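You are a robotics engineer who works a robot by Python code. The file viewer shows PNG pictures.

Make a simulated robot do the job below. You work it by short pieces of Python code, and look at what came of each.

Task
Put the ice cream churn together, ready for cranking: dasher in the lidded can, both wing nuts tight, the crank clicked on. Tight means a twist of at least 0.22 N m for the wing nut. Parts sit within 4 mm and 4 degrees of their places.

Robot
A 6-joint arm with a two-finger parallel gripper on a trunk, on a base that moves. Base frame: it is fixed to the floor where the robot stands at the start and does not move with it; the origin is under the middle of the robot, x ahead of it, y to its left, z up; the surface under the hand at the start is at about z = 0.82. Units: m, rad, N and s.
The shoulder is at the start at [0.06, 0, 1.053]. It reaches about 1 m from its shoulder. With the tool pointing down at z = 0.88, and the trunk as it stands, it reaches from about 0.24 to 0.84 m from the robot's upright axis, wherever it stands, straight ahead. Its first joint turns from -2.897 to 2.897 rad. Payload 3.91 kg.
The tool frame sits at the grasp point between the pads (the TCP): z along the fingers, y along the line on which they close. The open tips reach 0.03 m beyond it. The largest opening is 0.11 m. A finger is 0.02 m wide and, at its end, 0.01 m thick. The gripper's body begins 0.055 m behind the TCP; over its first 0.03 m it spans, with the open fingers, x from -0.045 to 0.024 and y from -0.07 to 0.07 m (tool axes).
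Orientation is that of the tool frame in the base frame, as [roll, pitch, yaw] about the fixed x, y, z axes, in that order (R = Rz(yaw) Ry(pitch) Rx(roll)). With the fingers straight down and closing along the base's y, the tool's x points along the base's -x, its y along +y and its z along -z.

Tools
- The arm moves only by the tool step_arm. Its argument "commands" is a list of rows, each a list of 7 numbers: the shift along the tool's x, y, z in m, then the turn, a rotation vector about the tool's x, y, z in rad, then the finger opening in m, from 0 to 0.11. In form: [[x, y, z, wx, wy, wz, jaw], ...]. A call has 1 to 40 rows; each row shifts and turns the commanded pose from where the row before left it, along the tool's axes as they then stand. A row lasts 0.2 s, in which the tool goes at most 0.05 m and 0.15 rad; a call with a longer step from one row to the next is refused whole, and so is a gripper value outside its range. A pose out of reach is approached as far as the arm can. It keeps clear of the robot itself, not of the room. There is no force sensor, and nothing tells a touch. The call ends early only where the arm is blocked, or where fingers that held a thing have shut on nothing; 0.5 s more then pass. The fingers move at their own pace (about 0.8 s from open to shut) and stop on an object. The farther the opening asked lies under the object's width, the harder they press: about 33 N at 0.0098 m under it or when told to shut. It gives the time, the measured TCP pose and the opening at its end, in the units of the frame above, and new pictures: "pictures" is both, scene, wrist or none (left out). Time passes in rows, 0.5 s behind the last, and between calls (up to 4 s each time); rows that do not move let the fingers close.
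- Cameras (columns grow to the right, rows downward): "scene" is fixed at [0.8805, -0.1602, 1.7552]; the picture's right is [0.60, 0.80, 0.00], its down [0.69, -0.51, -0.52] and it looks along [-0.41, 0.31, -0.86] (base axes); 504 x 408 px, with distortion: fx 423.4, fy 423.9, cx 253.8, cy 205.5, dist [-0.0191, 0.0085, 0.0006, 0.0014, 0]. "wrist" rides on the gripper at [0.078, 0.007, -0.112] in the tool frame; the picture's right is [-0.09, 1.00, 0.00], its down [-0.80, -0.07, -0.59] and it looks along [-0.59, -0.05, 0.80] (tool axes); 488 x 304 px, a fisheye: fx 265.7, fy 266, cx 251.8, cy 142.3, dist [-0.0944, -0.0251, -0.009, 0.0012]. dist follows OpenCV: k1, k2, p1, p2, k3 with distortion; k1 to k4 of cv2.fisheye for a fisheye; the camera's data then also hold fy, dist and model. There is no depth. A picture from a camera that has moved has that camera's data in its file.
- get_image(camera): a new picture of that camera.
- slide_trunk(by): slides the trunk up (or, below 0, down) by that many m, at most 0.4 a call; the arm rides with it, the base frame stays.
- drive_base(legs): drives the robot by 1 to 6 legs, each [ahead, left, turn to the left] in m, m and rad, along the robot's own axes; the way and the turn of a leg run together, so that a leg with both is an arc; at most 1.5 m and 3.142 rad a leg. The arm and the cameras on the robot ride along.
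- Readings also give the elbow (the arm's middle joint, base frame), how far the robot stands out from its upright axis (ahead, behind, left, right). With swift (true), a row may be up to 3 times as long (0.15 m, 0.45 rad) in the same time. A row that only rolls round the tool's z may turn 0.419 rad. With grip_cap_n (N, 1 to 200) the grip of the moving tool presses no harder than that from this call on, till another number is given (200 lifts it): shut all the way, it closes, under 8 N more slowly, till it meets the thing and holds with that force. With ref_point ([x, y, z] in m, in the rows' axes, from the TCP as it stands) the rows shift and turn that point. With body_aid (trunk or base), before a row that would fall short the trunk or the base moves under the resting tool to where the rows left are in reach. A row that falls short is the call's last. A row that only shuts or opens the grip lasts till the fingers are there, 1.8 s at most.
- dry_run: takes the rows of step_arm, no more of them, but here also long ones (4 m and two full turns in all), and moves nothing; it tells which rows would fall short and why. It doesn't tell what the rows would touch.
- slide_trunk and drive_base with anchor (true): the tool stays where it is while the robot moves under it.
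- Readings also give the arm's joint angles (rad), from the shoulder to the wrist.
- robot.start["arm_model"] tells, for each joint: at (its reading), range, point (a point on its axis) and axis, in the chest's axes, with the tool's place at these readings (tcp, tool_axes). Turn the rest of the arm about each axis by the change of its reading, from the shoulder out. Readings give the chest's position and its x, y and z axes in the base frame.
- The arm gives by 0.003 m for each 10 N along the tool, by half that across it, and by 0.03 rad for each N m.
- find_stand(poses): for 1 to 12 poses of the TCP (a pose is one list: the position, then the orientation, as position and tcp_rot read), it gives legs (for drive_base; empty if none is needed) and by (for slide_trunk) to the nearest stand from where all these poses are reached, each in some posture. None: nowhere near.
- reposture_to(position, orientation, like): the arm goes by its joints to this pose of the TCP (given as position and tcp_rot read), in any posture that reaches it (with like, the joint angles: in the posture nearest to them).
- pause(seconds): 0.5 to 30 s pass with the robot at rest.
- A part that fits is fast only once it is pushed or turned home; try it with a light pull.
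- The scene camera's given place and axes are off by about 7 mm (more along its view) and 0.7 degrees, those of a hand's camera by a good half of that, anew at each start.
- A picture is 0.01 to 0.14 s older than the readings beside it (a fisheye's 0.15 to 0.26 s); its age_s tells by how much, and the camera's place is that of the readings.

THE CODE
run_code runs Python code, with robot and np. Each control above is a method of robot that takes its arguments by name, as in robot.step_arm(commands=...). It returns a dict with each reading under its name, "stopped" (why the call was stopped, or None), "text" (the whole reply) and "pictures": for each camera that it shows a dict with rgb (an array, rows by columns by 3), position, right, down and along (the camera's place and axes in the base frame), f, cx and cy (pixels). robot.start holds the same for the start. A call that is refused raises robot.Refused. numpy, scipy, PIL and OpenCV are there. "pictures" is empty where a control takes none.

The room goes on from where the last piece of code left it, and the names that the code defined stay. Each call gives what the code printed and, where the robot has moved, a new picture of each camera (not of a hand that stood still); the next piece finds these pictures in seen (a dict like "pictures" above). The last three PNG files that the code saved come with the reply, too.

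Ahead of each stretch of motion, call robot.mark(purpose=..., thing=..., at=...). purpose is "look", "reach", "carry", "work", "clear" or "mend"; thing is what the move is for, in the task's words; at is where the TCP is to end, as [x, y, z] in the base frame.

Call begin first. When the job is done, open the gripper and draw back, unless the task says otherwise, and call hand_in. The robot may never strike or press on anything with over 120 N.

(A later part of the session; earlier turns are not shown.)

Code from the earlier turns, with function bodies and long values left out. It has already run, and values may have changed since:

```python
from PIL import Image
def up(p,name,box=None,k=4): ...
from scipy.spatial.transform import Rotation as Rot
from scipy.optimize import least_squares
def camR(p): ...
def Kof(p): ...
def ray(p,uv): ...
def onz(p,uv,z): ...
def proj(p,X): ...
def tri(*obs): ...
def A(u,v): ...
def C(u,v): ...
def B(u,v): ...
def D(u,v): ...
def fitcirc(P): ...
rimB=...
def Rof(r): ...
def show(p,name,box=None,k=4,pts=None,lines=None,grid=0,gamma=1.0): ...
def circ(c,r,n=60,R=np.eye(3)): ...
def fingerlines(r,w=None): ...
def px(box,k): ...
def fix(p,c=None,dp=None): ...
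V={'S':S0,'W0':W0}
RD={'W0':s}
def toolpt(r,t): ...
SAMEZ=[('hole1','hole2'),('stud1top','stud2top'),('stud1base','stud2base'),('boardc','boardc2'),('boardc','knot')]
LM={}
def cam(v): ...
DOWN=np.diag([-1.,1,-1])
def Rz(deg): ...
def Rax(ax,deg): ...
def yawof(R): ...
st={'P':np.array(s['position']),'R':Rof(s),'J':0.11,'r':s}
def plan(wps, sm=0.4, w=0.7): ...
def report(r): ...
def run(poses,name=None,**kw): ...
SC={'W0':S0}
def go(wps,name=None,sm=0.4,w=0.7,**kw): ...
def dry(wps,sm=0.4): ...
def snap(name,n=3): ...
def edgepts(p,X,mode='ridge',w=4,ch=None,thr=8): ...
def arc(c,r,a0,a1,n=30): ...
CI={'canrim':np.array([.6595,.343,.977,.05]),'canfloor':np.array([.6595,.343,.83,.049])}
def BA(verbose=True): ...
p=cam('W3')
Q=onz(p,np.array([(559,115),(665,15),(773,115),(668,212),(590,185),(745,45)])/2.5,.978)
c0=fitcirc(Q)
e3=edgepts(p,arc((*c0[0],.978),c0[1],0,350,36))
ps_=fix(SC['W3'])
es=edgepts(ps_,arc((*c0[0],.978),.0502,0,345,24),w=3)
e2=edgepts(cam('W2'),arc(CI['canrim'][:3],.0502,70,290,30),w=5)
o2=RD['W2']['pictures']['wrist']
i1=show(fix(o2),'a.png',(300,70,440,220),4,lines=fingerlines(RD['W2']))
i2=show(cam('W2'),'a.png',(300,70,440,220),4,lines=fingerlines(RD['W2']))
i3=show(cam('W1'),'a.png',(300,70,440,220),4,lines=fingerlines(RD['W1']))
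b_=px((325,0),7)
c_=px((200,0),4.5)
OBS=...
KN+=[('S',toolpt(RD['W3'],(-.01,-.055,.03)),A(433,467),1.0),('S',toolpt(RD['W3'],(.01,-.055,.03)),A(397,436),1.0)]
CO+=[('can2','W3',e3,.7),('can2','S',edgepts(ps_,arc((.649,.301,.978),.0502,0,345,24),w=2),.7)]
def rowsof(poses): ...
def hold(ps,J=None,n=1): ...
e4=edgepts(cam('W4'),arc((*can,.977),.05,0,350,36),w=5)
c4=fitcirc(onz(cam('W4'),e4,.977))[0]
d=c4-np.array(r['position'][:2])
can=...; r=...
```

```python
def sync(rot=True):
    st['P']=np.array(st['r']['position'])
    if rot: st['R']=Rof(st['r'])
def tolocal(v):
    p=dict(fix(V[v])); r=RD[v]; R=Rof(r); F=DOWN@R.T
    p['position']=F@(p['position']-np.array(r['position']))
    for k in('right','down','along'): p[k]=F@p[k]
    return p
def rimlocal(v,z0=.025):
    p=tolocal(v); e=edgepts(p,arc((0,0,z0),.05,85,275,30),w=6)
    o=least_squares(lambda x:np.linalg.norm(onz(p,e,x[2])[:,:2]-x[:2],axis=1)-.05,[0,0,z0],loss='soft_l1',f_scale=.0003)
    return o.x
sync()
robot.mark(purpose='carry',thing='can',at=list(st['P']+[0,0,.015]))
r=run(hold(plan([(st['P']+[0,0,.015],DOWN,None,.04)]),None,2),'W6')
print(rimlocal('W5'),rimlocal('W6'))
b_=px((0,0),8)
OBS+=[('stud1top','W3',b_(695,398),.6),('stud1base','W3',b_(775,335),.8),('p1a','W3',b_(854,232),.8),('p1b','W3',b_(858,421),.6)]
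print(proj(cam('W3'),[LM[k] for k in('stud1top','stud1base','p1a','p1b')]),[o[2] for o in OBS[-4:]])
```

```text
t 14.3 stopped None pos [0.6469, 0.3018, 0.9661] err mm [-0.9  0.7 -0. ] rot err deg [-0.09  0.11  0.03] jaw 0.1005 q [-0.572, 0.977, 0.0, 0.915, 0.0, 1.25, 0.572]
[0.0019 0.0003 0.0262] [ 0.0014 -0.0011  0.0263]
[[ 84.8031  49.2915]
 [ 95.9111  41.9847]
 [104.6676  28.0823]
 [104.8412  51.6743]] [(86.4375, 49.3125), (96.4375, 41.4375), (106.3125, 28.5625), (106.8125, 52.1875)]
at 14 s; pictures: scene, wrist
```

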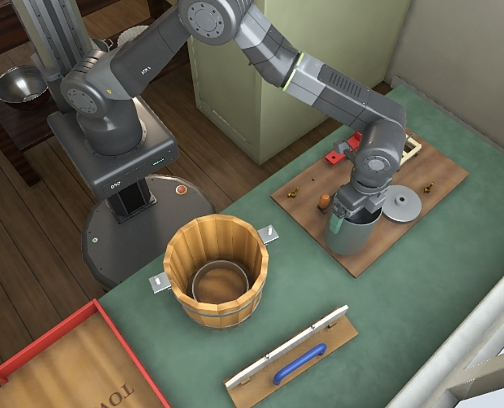

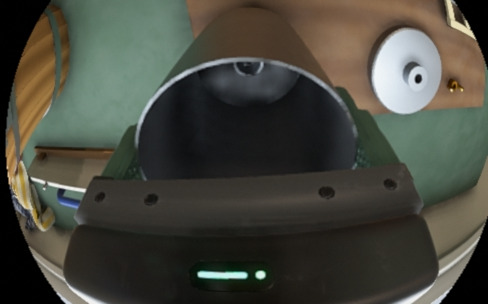

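```python
for v in RD:
    p=tolocal(v); print(v,p['position'],p['along'],p['right'],RD[v]['position'],RD[v]['tcp_rot'])
print(np.abs(V['W5']['rgb'][50:170,130:370].astype(int)-V['W6']['rgb'][50:170,130:370]).mean())
BA(['stud'])
p=cam('S')
for z in (.85,.855,.86,.865): print(z,fitcirc(onz(p,edgepts(p,arc((.577,-.012,.857),.061,100,290,14),w=3),z)))
for z in (1.0,1.004,1.008): print(z,fitcirc(onz(p,rimB,z)))
c_=px((130,130),5)
fl=[c_(*q) for q in[(340,790),(352,748),(390,707),(450,690),(510,705),(550,745),(570,790)]]
for z in (.83,.835,.84): print('floor',z,fitcirc(onz(p,fl,z)))
```

```text
W0 [-0.0767  0.01    0.1099] [ 0.599  -0.0501 -0.7992] [ 0.0785  0.9969 -0.0036] [0.4764, 0.2047, 1.1743] [-3.141, -0.001, 3.14]
W1 [-0.0754  0.0077  0.1104] [ 0.5973 -0.0498 -0.8004] [ 0.079   0.9969 -0.003 ] [0.6576, 0.3435, 1.0521] [-3.139, -0.002, 3.14]
W2 [-0.0768  0.0099  0.1094] [ 0.599  -0.0526 -0.799 ] [ 0.0807  0.9967 -0.0052] [0.6596, 0.3434, 0.9688] [-3.139, -0.005, -3.141]
W3 [-0.0761  0.0092  0.1086] [ 0.5968 -0.0503 -0.8008] [ 0.0798  0.9968 -0.0031] [0.6412, 0.2842, 1.1641] [3.142, 0.0, -3.141]
W4 [-0.0772  0.0102  0.1118] [ 0.5969 -0.0515 -0.8006] [ 0.0797  0.9968 -0.0047] [0.6492, 0.3003, 1.0231] [-3.14, -0.002, -3.141]
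W5 [-0.0762  0.01    0.1113] [ 0.5966 -0.0515 -0.8009] [ 0.082   0.9966 -0.003 ] [0.6478, 0.3011, 0.9511] [-3.14, 0.0, -3.141]
W6 [-0.077   0.0083  0.1106] [ 0.5991 -0.0512 -0.799 ] [ 0.0797  0.9968 -0.0041] [0.6469, 0.3018, 0.9661] [-3.14, -0.002, -3.141]
9.036574074074075
cal {'s': array([ 0.0015,  0.0027,  0.0063, -0.0003,  0.0138,  0.0021]), 'w': array([ 0.0027,  0.0004,  0.002 , -0.0058,  0.0012, -0.0089])} 
sd [0.0027 0.0028 0.0033 0.0034 0.0032 0.0031 0.0006 0.0006 0.0007 0.0035 0.0029 0.0029] cost 34.0798787224031 315
canrim [0.66   0.3444 0.9773 0.0504] [0.0007 0.0008 0.0012 0.0003]
can2 [0.6489 0.3014 0.977  0.0499] [0.0007 0.0007 0.0012 0.0003]
stud1base [0.5978 0.1024 1.0082] [0.0009 0.0009 0.0014]
stud1top [0.5979 0.1025 1.0349] [0.0009 0.0009 0.0013]
stud2base [ 0.5571 -0.1244  1.0082] [0.0014 0.0016 0.0014]
stud2top [ 0.5571 -0.1244  1.0347] [0.0014 0.0016 0.0014]
DP {'W0': array([ 0.4,  0.7,  0.1,  0.8, -1.3,  0.9]), 'W1': array([-0.1,  1.6, -0.1,  0.2,  0.3,  0.9]), 'W2': array([ 0.2, -0.6, -0.2, -0.9, -0.1, -0.4]), 'W3': array([-0.9, -0.7,  1. , -0.3,  0.6, -0.5])}
big: [('p1a', 'S', array([1.3, 0.3])), ('known', 'S', array([1.4, 0.3]))]
0.85 (array([ 0.5755, -0.0109]), np.float64(0.06064974086940853), np.float64(0.0003349479432359849))
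0.855 (array([ 0.5772, -0.0117]), np.float64(0.060312201941645806), np.float64(0.00033308383024888594))
0.86 (array([ 0.5789, -0.0126]), np.float64(0.05997466301387594), np.float64(0.0003312197172618212))
0.865 (array([ 0.5806, -0.0134]), np.float64(0.05963712408610764), np.float64(0.00032935560427474177))
1.0 (array([ 0.5779, -0.0108]), np.float64(0.10044081917864843), np.float64(0.0005326916344551915))
1.004 (array([ 0.5795, -0.0116]), np.float64(0.09990399750318828), np.float64(0.0005298445806572364))
1.008 (array([ 0.5811, -0.0124]), np.float64(0.09936717582772531), np.float64(0.0005269975268592687))
floor 0.83 (array([ 0.5753, -0.0115]), np.float64(0.052028748126764404), np.float64(0.000980694033387314))
floor 0.835 (array([ 0.577 , -0.0123]), np.float64(0.051745493979192765), np.float64(0.0009753549533120619))
floor 0.84 (array([ 0.5786, -0.0131]), np.float64(0.05146223983161371), np.float64(0.0009700158732368949))
at 14 s; pictures: none, as the robot has not moved
```

```python
bk=np.array([.5775,-.011])
tg=bk-[.0005,0]
robot.mark(purpose='carry',thing='can',at=[tg[0],tg[1],.958])
P=st['P']
r=go([((P[0]-.005,P[1]-.015,1.08),None,None,.14),((.625,.22,1.19),None,None,.16),((tg[0],tg[1],1.19),None,None,.16),((*tg,1.15),None,None,.08),((*tg,1.0),None,None,.12),((*tg,.968),None,None,.05)],'W7',sm=.6)
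print(rimlocal('W7'))
show(cam('W7'),'a.png',k=2.5,pts=[LM[k] for k in ('stud1base','stud2base','stud1top','stud2top')])
```

```text
t 21.0 stopped None pos [0.5756, -0.0105, 0.969] err mm [-1.4  0.5  1. ] rot err deg [-0.09  0.11  0.03] jaw 0.1005 q [-0.106, 0.696, 0.0, 1.457, -0.002, 0.988, 0.106]
[ 0.0023 -0.0001  0.0242]
at 21 s; pictures: scene, wrist, a.png
```

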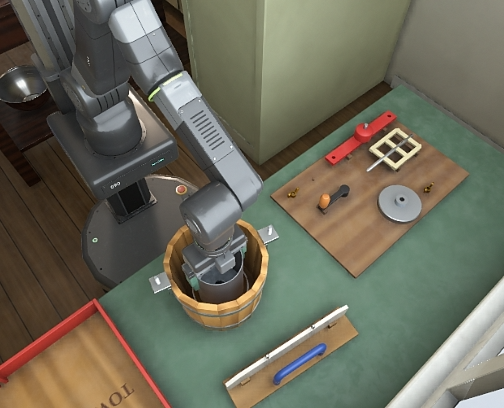

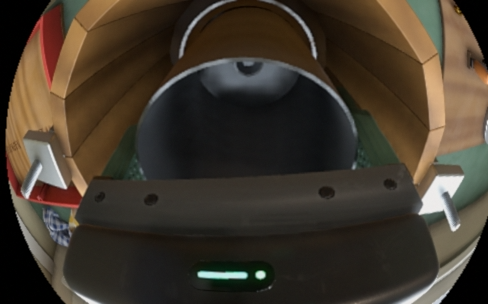

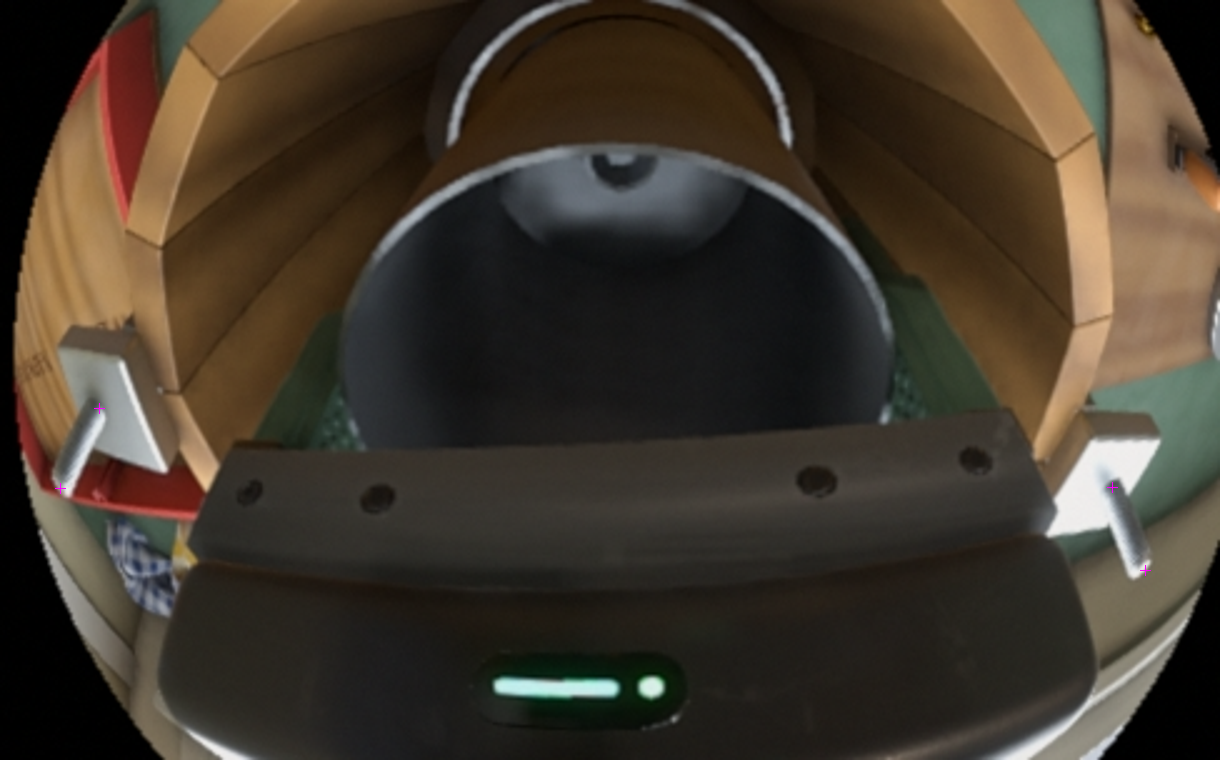

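```python
snap('W7')
p=cam('W7')
e7=edgepts(p,arc((.5775,-.011,.855),.0603,100,260,24),w=4)
for z in(.85,.855,.86): print(z,fitcirc(onz(p,e7,z)))
show(p,'a.png',(10,115,100,205),10,grid=10)
show(p,'b.png',(395,150,485,240),10,grid=10)
robot.mark(purpose='carry',thing='can',at=[tg[0],tg[1],.955])
r=go([((tg[0]+.0007,tg[1]-.0003,.9545),None,None,.025)],'W8')
print(rimlocal('W8'))
p=cam('W8')
show(p,'c.png',k=2.5,pts=[LM[k] for k in ('stud1base','stud2base','stud1top','stud2top')])
```

```text
taken
0.85 (array([ 0.5783, -0.0128]), np.float64(0.06177586496316471), np.float64(0.00010333992797171968))
0.855 (array([ 0.5766, -0.0125]), np.float64(0.06042242429788295), np.float64(0.00010107586479837908))
0.86 (array([ 0.5748, -0.0123]), np.float64(0.059068983632604745), np.float64(9.881180162504185e-05))
t 22.8 stopped None pos [0.5778, -0.0119, 0.9561] err mm [ 0.1 -0.6  1.6] rot err deg [-0.09 -0.    0.03] jaw 0.1005 q [-0.106, 0.719, 0.0, 1.466, -0.002, 0.956, 0.108]
[0.0004 0.0005 0.0249]
at 23 s; pictures: scene, wrist, a.png, b.png, c.png
```

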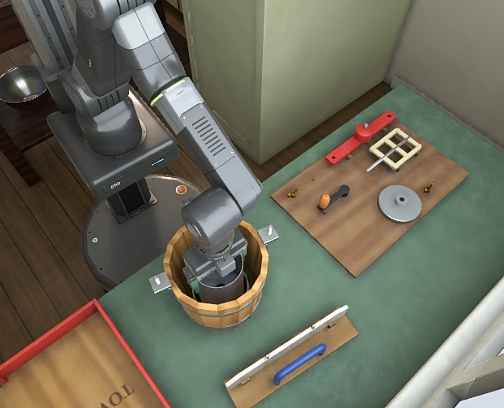

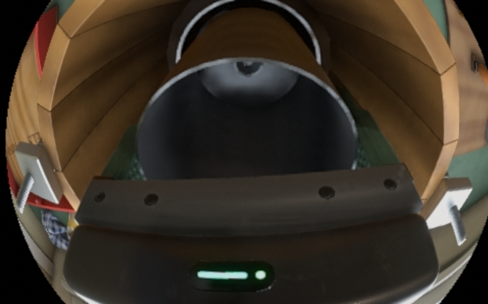

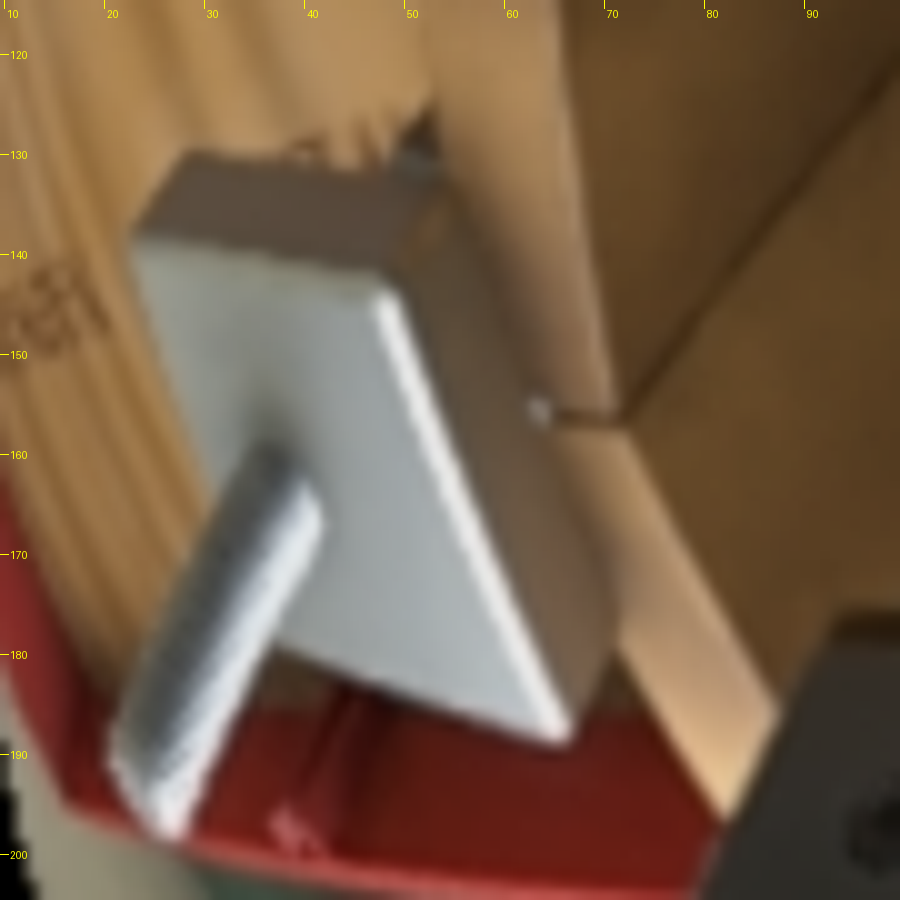

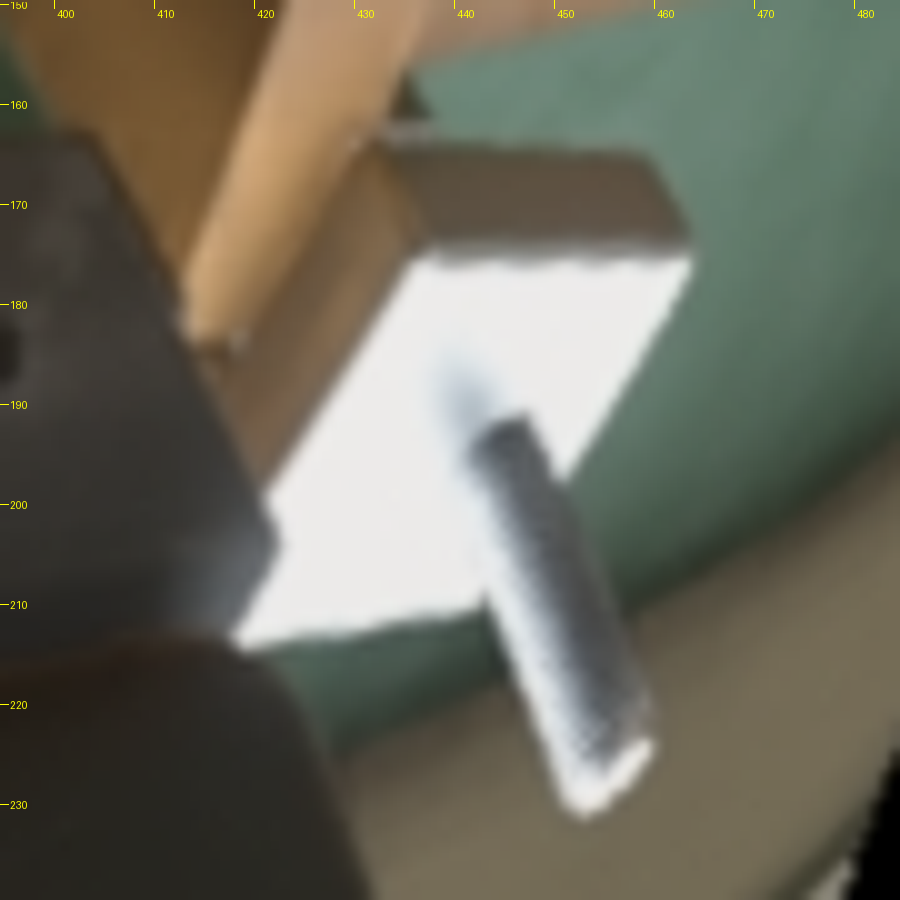

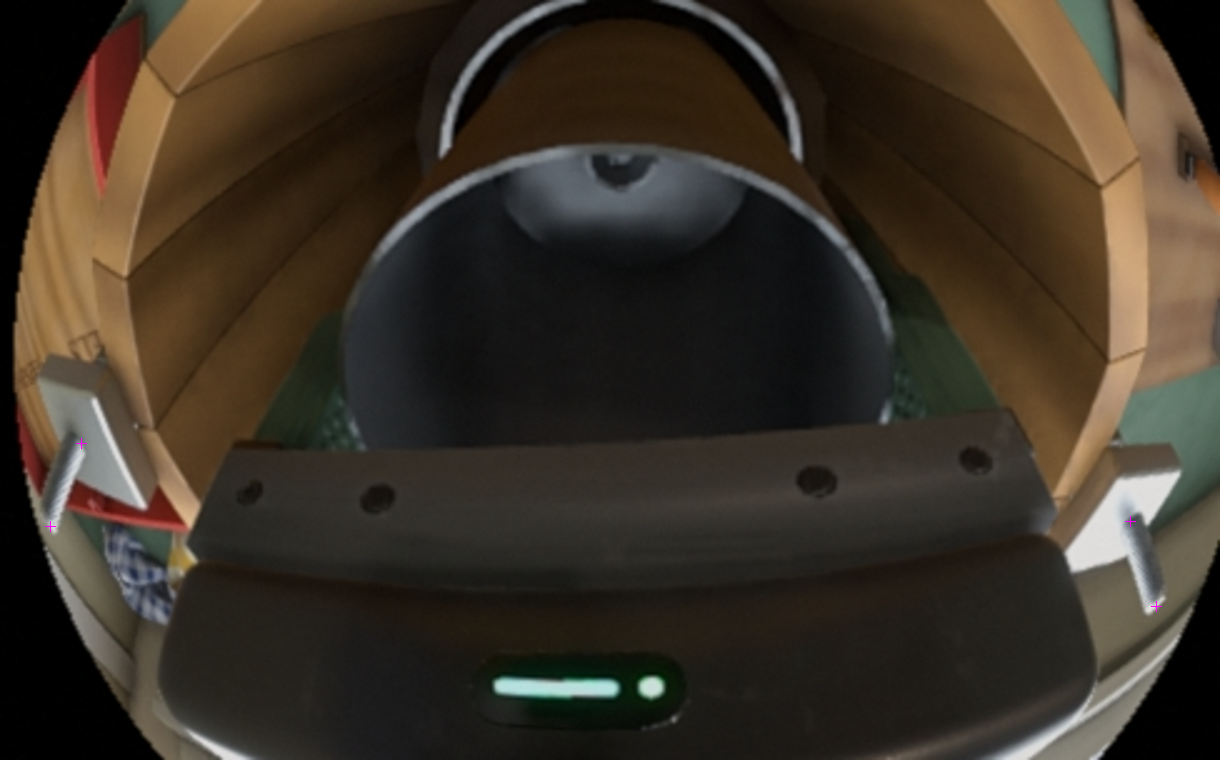

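```python
RAW={}
def fuse():
    for v in RD:
        if v not in RAW or not V[v].get('fused'): RAW[v]=(np.array(V[v]['position']),Rot.from_matrix(camR(V[v])).as_matrix())
    mt=np.mean([Rof(RD[v]).T@(RAW[v][0]-RD[v]['position']) for v in RD],0)
    mr=Rot.from_matrix(np.array([Rof(RD[v]).T@RAW[v][1] for v in RD])).mean().as_matrix()
    for v in RD:
        R=Rot.from_matrix(np.array([Rof(RD[v]),RAW[v][1]@mr.T])).mean().as_matrix()
        P=(np.array(RD[v]['position'])+RAW[v][0]-RAW[v][1]@mr.T@mt)/2
        TP[v]=(P,R); q=dict(V[v]); q['position']=P+R@mt; q['right'],q['down'],q['along']=(R@mr).T; q['fused']=True; V[v]=q
    MT[:]=[mt,mr]
TP={};MT=[];fuse()
def tolocal(v):
    p=dict(fix(V[v])); P,R=TP[v]; F=DOWN@R.T
    p['position']=F@(p['position']-P)
    for k in('right','down','along'): p[k]=F@p[k]
    return p
_run=run
def run(poses,name=None,**kw):
    r=_run(poses,name,**kw)
    if name and name in RD:
        fuse(); CM[name]=(st['P'].copy(),st['R'].copy()); print('  fused',TP[name][0],'err',np.round((TP[name][0]-st['P'])*1000,1),np.round(np.degrees(Rot.from_matrix(TP[name][1]@st['R'].T).as_rotvec()),2))
    return r
CM={}
def snap(name,n=4):
    for c in('wrist','scene'):
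        D_=(V if c=='wrist' else SC)
        rs=[robot.get_image(camera=c)['pictures'][c]['rgb'] for _ in range(n)]
        D_[name]=dict(D_[name]); D_[name]['rgb']=np.mean(rs,0).round().astype(np.uint8)
for v in('W5','W6','W7','W8'): print(v,TP[v][0],rimlocal(v))
r=go([(st['P']-[0,0,.003],None,None,.02)],'W9',sm=.2)
print(rimlocal('W9'))
```

```text
W5 [0.6479 0.3014 0.9517] [0.0016 0.     0.0258]
W6 [0.6468 0.3013 0.9664] [ 0.0016 -0.      0.0256]
W7 [ 0.5759 -0.0106  0.9683] [ 0.0018 -0.      0.0253]
W8 [ 0.5771 -0.0117  0.956 ] [ 0.0018 -0.      0.0253]
t 23.4 stopped None pos [0.5778, -0.0121, 0.956] err mm [ 0.1 -0.8  4.5] rot err deg [-0.02 -0.    0.03] jaw 0.1005 q [-0.105, 0.721, 0.0, 1.463, 0.0, 0.956, 0.105]
  fused [ 0.5774 -0.0117  0.9559] err [-0.3 -0.4  4.4] [-0.02  0.03 -0.  ]
[0.0017 0.0001 0.0252]
at 23 s; pictures: scene, wrist
```

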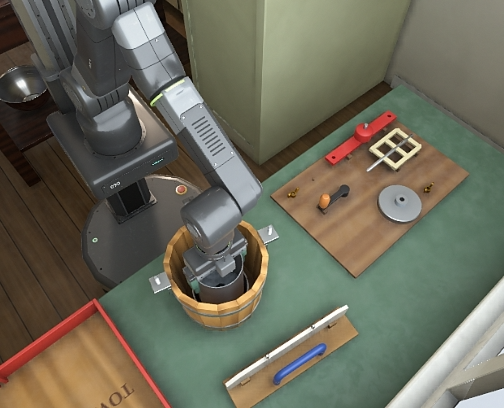

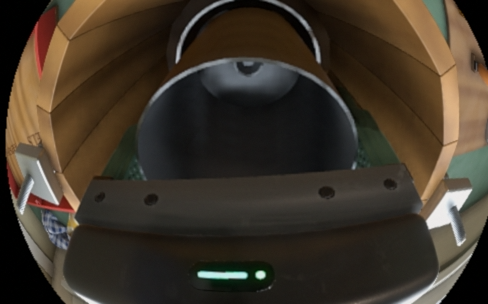

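```python
robot.mark(purpose='clear',thing='can',at=[.5775,-.0115,1.09])
ps=[(st['P']+[0,0,.0035],st['R'],0.0)]
ps=hold(ps,.11,1)
r=run(ps)
if r['gripper_width']>.108:
    r=go([((.578,-.0115,1.03),None,None,.1),((.575,-.005,1.09),None,None,.14)],'W10')
    snap('W10')
    p=cam('W10')
    e10=edgepts(p,arc((.578,-.0115,.9815),.05,0,350,36),w=4)
    for z in (.98,.982): print(z,fitcirc(onz(p,e10,z)))
    show(p,'a.png',(60,0,430,170),4,grid=20,pts=[LM[k] for k in ('stud1base','stud2base','stud1top','stud2top')])
def dashR(d,a):
    d=np.array([d[0],d[1],0.]);d/=np.linalg.norm(d);a=np.radians(a);u=np.array([0,0,1.])
    z=d*np.cos(a)-u*np.sin(a);x=d*np.sin(a)+u*np.cos(a);return np.c_[x,np.cross(z,x),z]
dd=LM['dbot']-LM['dtop'];dd[2]=0;dd/=np.linalg.norm(dd)
RDa=dashR(dd,42); G=LM['dtop']+dd*.010;G[2]=.8605
RDp=Rz(-10.2)@Rax((0,1,0),-42)@DOWN
print(RDp@RDa.T@dd)
dry([((.55,.2,1.10),Rz(-45)@DOWN,.06,.2),(G-RDa[:,2]*.04+[0,0,.05],RDa,.04,.2),(G,None,None,.1),(G+[0,0,.08],None,None,.1),((.56,.3,1.2),Rz(-60)@DOWN,None,.2),((.5775,-.0115,1.24),RDp,None,.2),((.5775,-.0115,1.01),RDp,None,.2)])
```

```text
t 24.5 stopped None pos [0.5773, -0.0115, 0.9556] err mm [-0.4 -0.2  0.6] rot err deg [-0.02 -0.    0.03] jaw 0.11 q [-0.105, 0.721, 0.0, 1.461, 0.0, 0.96, 0.105]
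t 26.5 stopped None pos [0.5744, -0.0037, 1.0905] err mm [-0.6  1.3  0.5] rot err deg [-0.02 -0.    0.03] jaw 0.11 q [-0.12, 0.539, 0.0, 1.325, 0.0, 1.278, 0.12]
  fused [ 0.5743 -0.0035  1.0901] err [-0.7  1.5  0.1] [-0.02  0.03  0.03]
0.98 (array([ 0.5787, -0.0123]), np.float64(0.050162224654783386), np.float64(0.00018682016488803858))
0.982 (array([ 0.5779, -0.0122]), np.float64(0.04970696606681035), np.float64(0.0001851246363293119))
[-0. -0. -1.]
every row is in reach
at 26 s; pictures: scene, wrist, a.png
```

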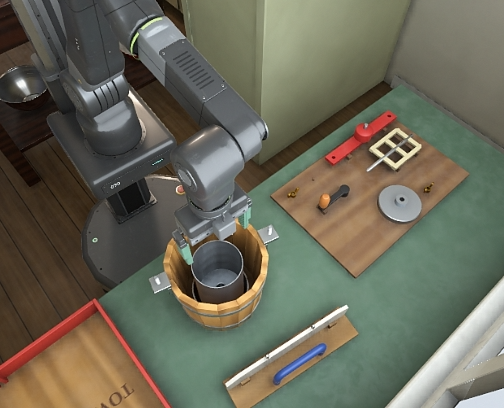

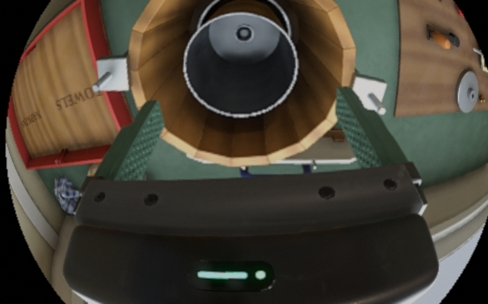

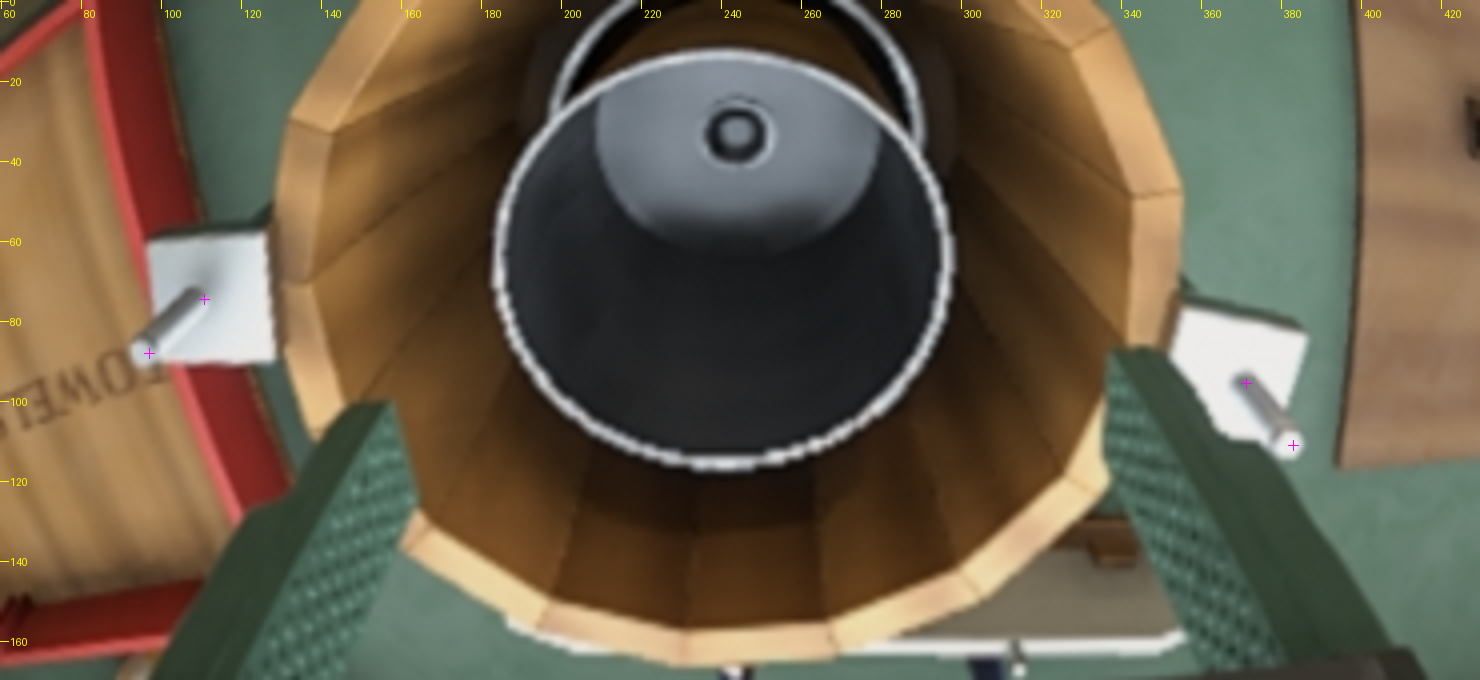

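```python
a_=px((60,0),4); l_=px((10,115),10); r_=px((395,150),10)
OBS+=[('stud2top','W10',a_(145,351),.5),('stud2base','W10',a_(199,298),.8),('stud1top','W10',a_(1289,444),.5),('stud1base','W10',a_(1244,382),.7),('p2a','W10',a_(147,237),.7),('p1a','W10',a_(1309,333),.7),('boardc','W10',a_(1339,467),.6),
('stud2top','W7',l_(145,795),.8),('stud2base','W7',l_(283,487),1.),('p2a','W7',l_(130,237),.8),('stud1top','W7',r_(612,775),.8),('stud1base','W7',r_(493,452),1.2),('p1a','W7',r_(695,253),.8)]
CI['can3']=np.array([.578,-.012,.981,.05]);CO+=[('can3','W10',e10,.7)]
CI['ring']=np.array([.5775,-.012,.855,.0603]);CO+=[('ring','W7',e7,.7),('ring','S',edgepts(cam('S'),arc((.577,-.012,.857),.061,100,290,14),w=3),.7)]
robot.mark(purpose='reach',thing='dasher',at=list(G))
r=go([((.565,.16,1.11),Rz(-35)@DOWN,.08,.22),(G-RDa[:,2]*.05+[0,0,.08],RDa,.04,.22),(G-RDa[:,2]*.025+[0,0,.04],RDa,.04,.12)],'W11',w=.68)
snap('W11')
show(cam('W11'),'a.png',k=3,grid=20,pts=[LM[k] for k in ('dtop','dbot','hole1','hole2','spig','lidhole','nut2')])
```

```text
t 30.6 stopped None pos [0.547, 0.4703, 0.9197] err mm [0.2 1.1 2.5] rot err deg [ 0.02 -0.02  0.02] jaw 0.0391 q [-0.623, 0.988, 0.0, 1.114, 1.035, 0.831, 1.466]
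  fused [0.5472 0.4704 0.9195] err [0.4 1.2 2.3] [0.11 0.01 0.08]
at 31 s; pictures: scene, wrist, a.png
```

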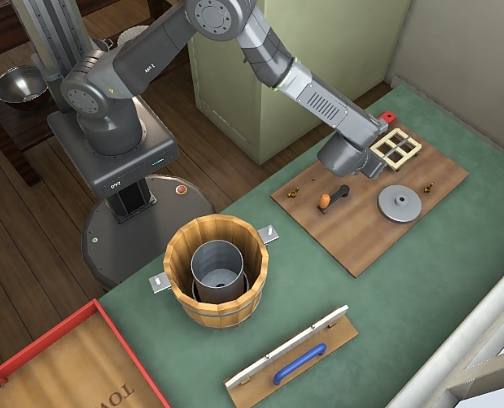

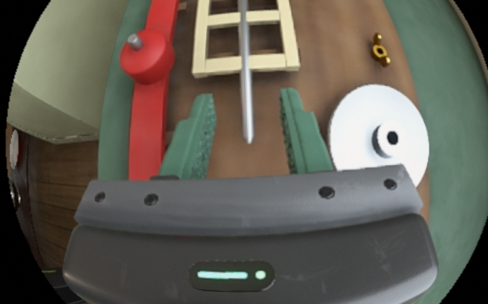

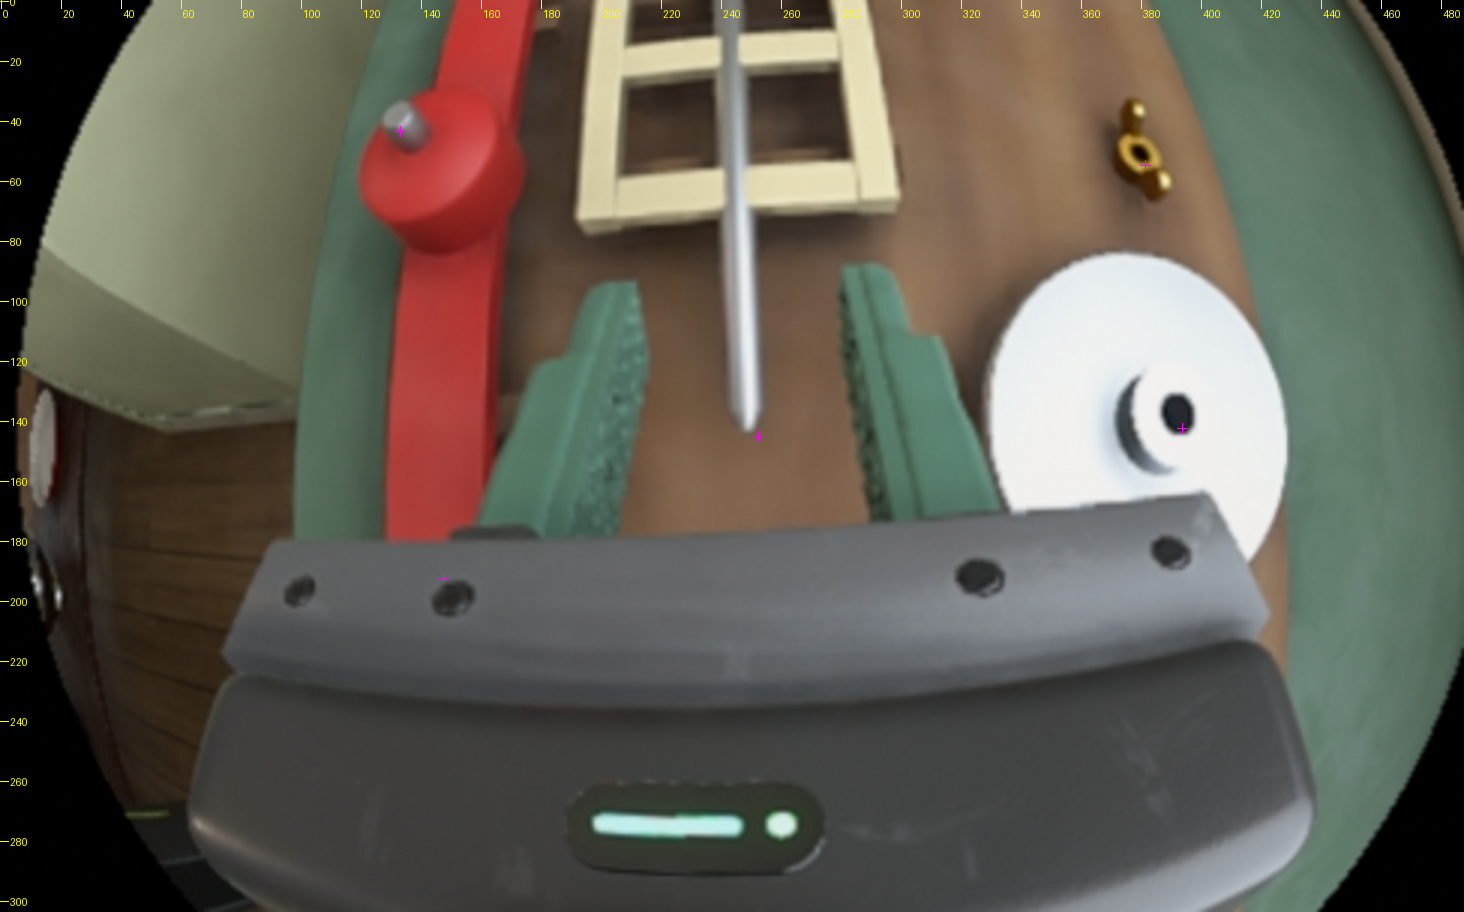

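```python
p=cam('W11')
show(p,'a.png',(180,0,320,155),7,grid=10)
show(p,'b.png',(112,22,182,92),14,grid=10)
show(p,'c.png',(320,20,440,190),6,grid=10)
```

```text
at 31 s; pictures: a.png, b.png, c.png
```

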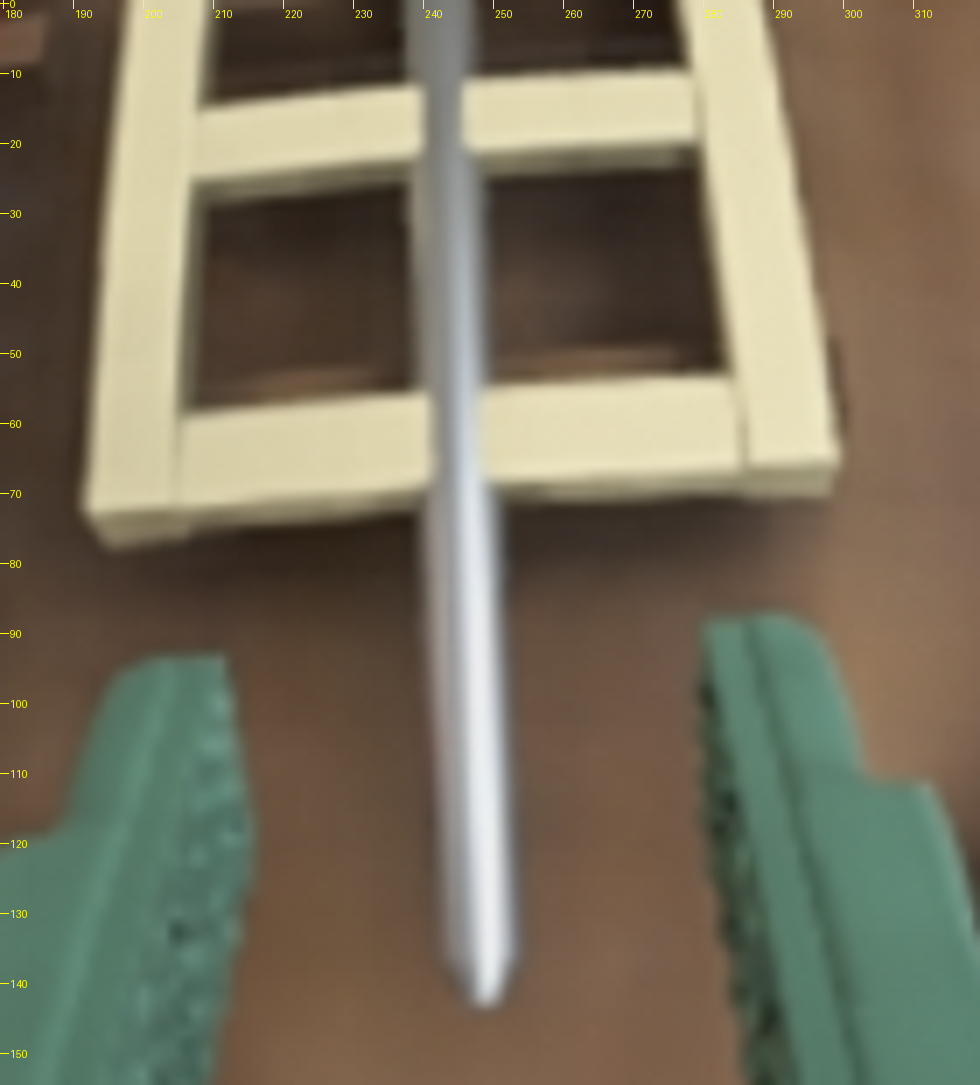

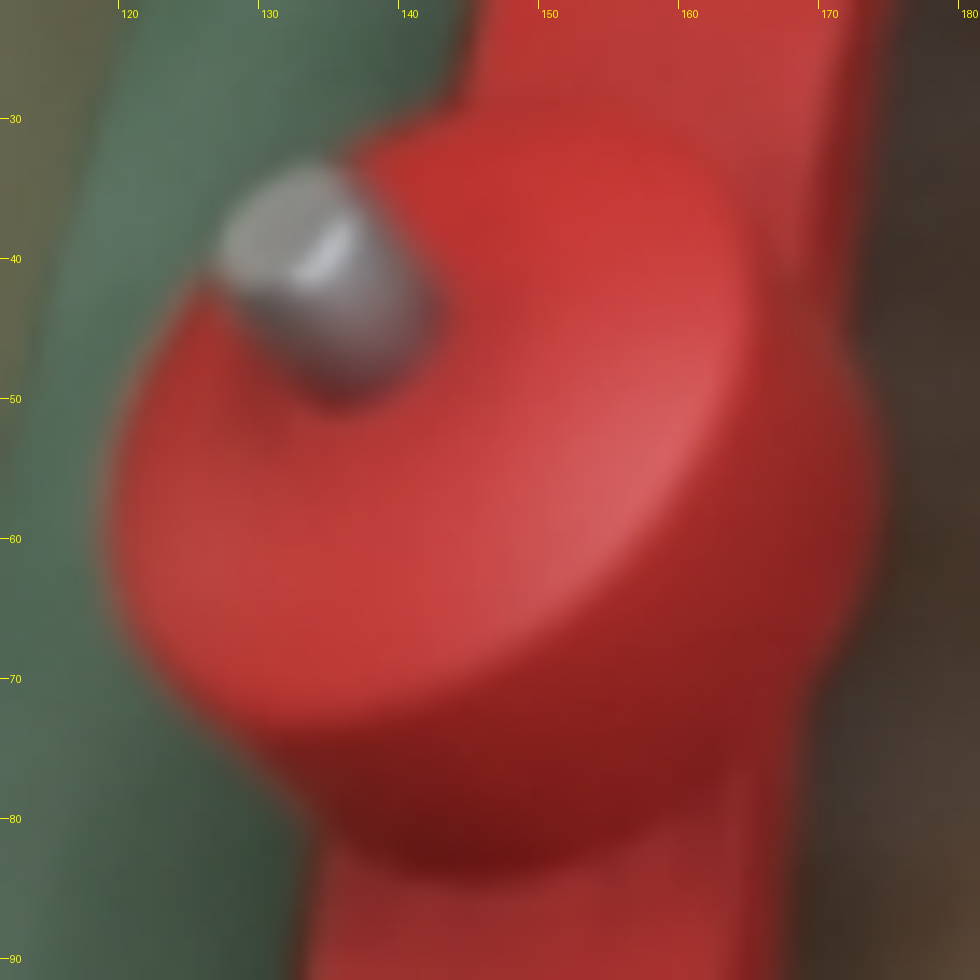

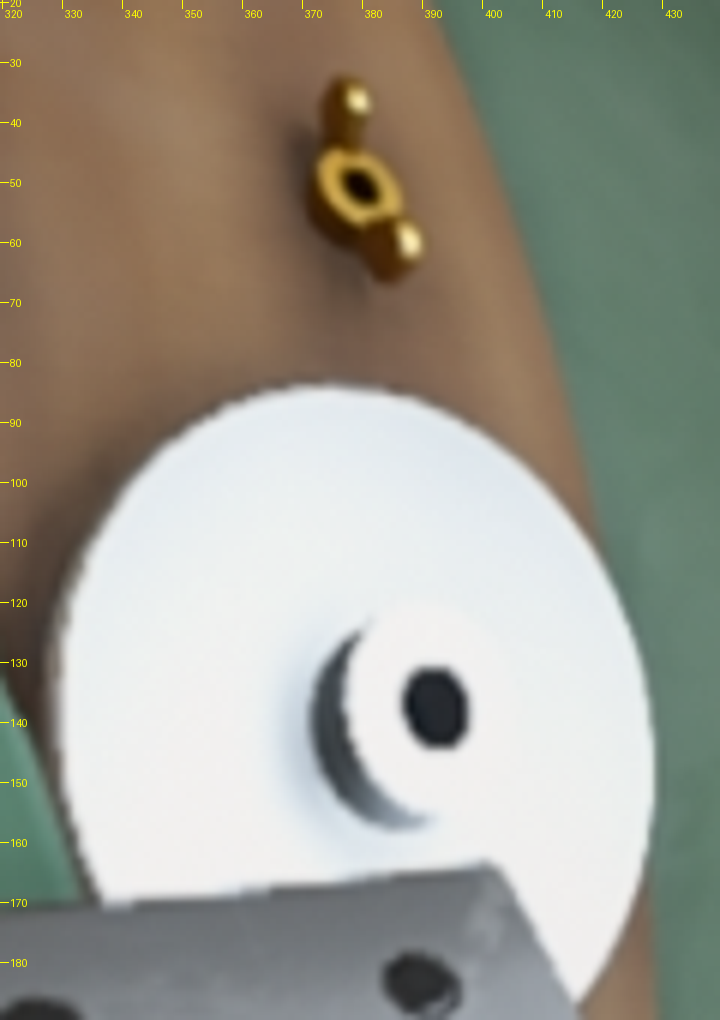

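```python
a_=px((180,0),7);b_=px((112,22),14);c_=px((320,20),6)
OBS+=[('dtop','W11',a_(484,1005),.7),('spig','W11',b_(280,222),.6),('lidhole','W11',c_(436,707),.3),('nut2','W11',c_(361,187),.4),
('dfa','W11',a_(82,512),.6),('dfb','W11',a_(843,460),.6),('dfa','S',A(545,291),.7),('dfb','S',A(679,393),.7),('dfa','W0',C(780,203),.8),('dfb','W0',C(779,404),.8)]
tp=lambda v,t: TP[v][0]+TP[v][1]@np.array(t)
KN[:]=[k for k in KN if k[0]=='S']
for t,uv in [((.01,-.055,.03),(157.0,99.9)),((-.01,-.055,.03),(164.6,125.1)),((.01,.055,.03),(336.6,86.0)),((-.01,.055,.03),(334.1,114.2))]: KN.append(('W0',tp('W0',t),uv,1.5))
for t,uv in [((.01,-.0196,.03),a_(226,654)),((-.01,-.0196,.03),a_(259,840)),((.01,.0196,.03),a_(701,619))]: KN.append(('W11',tp('W11',t),uv,1.5))
BA()
p=cam('W11')
for z in (.844,.847,.85): print(z,onz(p,[a_(484,1005),a_(480,900),a_(463,560),a_(440,40)],z),np.linalg.norm(np.diff(onz(p,[a_(441,900),a_(519,900)],z),axis=0)))
```

```text
cal {'s': array([0.0009, 0.006 , 0.0037, 0.0042, 0.0145, 0.0011]), 'w': array([ 0.0026,  0.0009,  0.0009, -0.0077,  0.0059, -0.0098])} 
sd [0.0021 0.0025 0.002  0.003  0.0024 0.0022 0.0006 0.0006 0.0008 0.0027 0.0023 0.0018] cost 45.08347873103643 449
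canrim [0.66   0.3458 0.978  0.0506] [0.0006 0.0006 0.001  0.0002]
can2 [0.649  0.3024 0.9778 0.0501] [0.0006 0.0006 0.001  0.0002]
can3 [ 0.5514 -0.0053  1.0562  0.0331] [2246.6889  479.5106 6063.937  1381.807 ]
ring [ 0.577  -0.0114  0.8546  0.0609] [0.0011 0.0007 0.0026 0.0007]
boardc [0.737  0.2563 0.8284] [0.0012 0.0011 0.0019]
boardc2 [0.7071 0.7126 0.8284] [0.0012 0.0023 0.0019]
dbot [0.5319 0.6688 0.852 ] [0.0013 0.0033 0.0033]
dfa [0.494  0.537  0.8536] [0.0013 0.0021 0.0036]
dfb [0.5859 0.5418 0.8564] [0.0009 0.0022 0.0037]
dtop [0.5449 0.4768 0.8528] [0.0008 0.0011 0.0022]
hole1 [0.4589 0.4379 0.8513] [0.0011 0.0018 0.0026]
hole2 [0.444  0.6688 0.8513] [0.0014 0.0021 0.0026]
hub [0.5504 0.3931 0.8501] [0.001  0.0016 0.0027]
knob [0.5553 0.314  0.8961] [0.002  0.0023 0.0048]
knot [0.4719 0.3586 0.8285] [0.0011 0.0012 0.0019]
lidhole [0.6623 0.4811 0.8593] [0.0008 0.0009 0.0018]
nut1 [0.4777 0.2841 0.8365] [0.001  0.0012 0.003 ]
nut2 [0.6745 0.5756 0.8398] [0.0014 0.002  0.003 ]
p1a [0.5858 0.1197 1.0081] [0.0008 0.0008 0.0012]
p1b [0.6151 0.1147 1.0094] [0.0009 0.0008 0.0013]
p2a [ 0.5392 -0.1351  1.0091] [0.001  0.0015 0.0015]
p2b [ 0.569  -0.1399  1.0127] [0.0019 0.0022 0.0029]
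spig [0.4509 0.5534 0.8978] [0.0012 0.0016 0.0019]
stud1base [0.5979 0.1029 1.0092] [0.0006 0.0006 0.001 ]
stud1top [0.5981 0.1029 1.0353] [0.0006 0.0006 0.0009]
stud2base [ 0.5573 -0.1249  1.0091] [0.0008 0.0009 0.001 ]
stud2top [ 0.5574 -0.1249  1.0351] [0.0008 0.0009 0.001 ]
wboard [0.7803 0.1756 0.8795] [0.0023 0.0021 0.0039]
DP {'W0': array([ 0.1,  0.5,  0.4,  0.4, -0.4,  0.5]), 'W1': array([0. , 1.3, 0. , 0.3, 0. , 0.8]), 'W2': array([ 0.1, -0.3, -0.2, -0.7, -0. , -0.3]), 'W3': array([-1.3, -0.9,  0.8, -0.4,  0.8, -0.6]), 'W7': array([ 0. ,  0.2, -0.3,  0.1,  0. ,  0.3]), 'W10': array([ 0.2,  0.1, -0.1,  0.4, -0.5,  0.2]), 'W11': array([ 0.2, -0.8, -0.6, -1.1, -0.4, -0.1])}
big: [('p1a', 'S', array([1.6, 0.2])), ('known', 'W0', array([ 1. , -1.4])), ('known', 'W0', array([-1.5, -0.3])), ('known', 'W0', array([-1.2, -0.5])), ('known', 'W11', array([-1.9, -0.4]))]
0.844 [[0.5441 0.4783 0.844 ]
 [0.5433 0.4905 0.844 ]
 [0.5402 0.5335 0.844 ]
 [0.5339 0.6216 0.844 ]] 0.00898057473269535
0.847 [[0.5443 0.4777 0.847 ]
 [0.5436 0.4898 0.847 ]
 [0.5404 0.5321 0.847 ]
 [0.5343 0.6189 0.847 ]] 0.008850149602876198
0.85 [[0.5445 0.4771 0.85  ]
 [0.5438 0.489  0.85  ]
 [0.5407 0.5307 0.85  ]
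 [0.5347 0.6163 0.85  ]] 0.008719724473057045
at 31 s; pictures: none, as the robot has not moved
```

```python
CI['can3']=np.array([.578,-.012,.981,.05]);CO+=[('can3','S',edgepts(fix(SC['W11']),arc((.578,-.012,.982),.0502,0,345,24),w=2),.7)]
def syncv(v): st['P']=TP[v][0].copy()
syncv('W11')
dtop=np.array([.5446,.477,.851])
G=dtop+dd*.010+[0,0,.0102]
robot.mark(purpose='reach',thing='dasher',at=list(G))
r=go([(G-RDa[:,2]*.008+[0,0,.012],None,.03,.08),(G,None,.03,.05)],'W12')
p=cam('W12')
show(p,'a.png',k=2.5,pts=[dtop,dtop+dd*.05,dtop+dd*.1,LM['dfa'],LM['dfb']])
if not r['stopped']:
    r=run(hold([],0.0,2),'W13')
    show(cam('W13'),'b.png',k=2.5,pts=[dtop,dtop+dd*.05,dtop+dd*.1,LM['dfa'],LM['dfb']])
```

```text
t 33.1 stopped None pos [0.5425, 0.4861, 0.8589] err mm [-1.4 -0.9 -2.3] rot err deg [0.   0.18 0.13] jaw 0.0299 q [-0.644, 1.1, 0.0, 1.079, 1.1, 0.78, 1.388]
  fused [0.5425 0.4864 0.859 ] err [-1.4 -0.5 -2.2] [0.01 0.16 0.15]
t 34.0 stopped None pos [0.5428, 0.4862, 0.8586] err mm [-1.1 -0.8 -2.6] rot err deg [-0.    0.21  0.06] jaw 0.0089 q [-0.644, 1.101, 0.0, 1.077, 1.098, 0.78, 1.391]
  fused [0.5428 0.4865 0.8587] err [-1.1 -0.5 -2.5] [-0.02  0.22  0.1 ]
at 34 s; pictures: scene, wrist, a.png, b.png
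```

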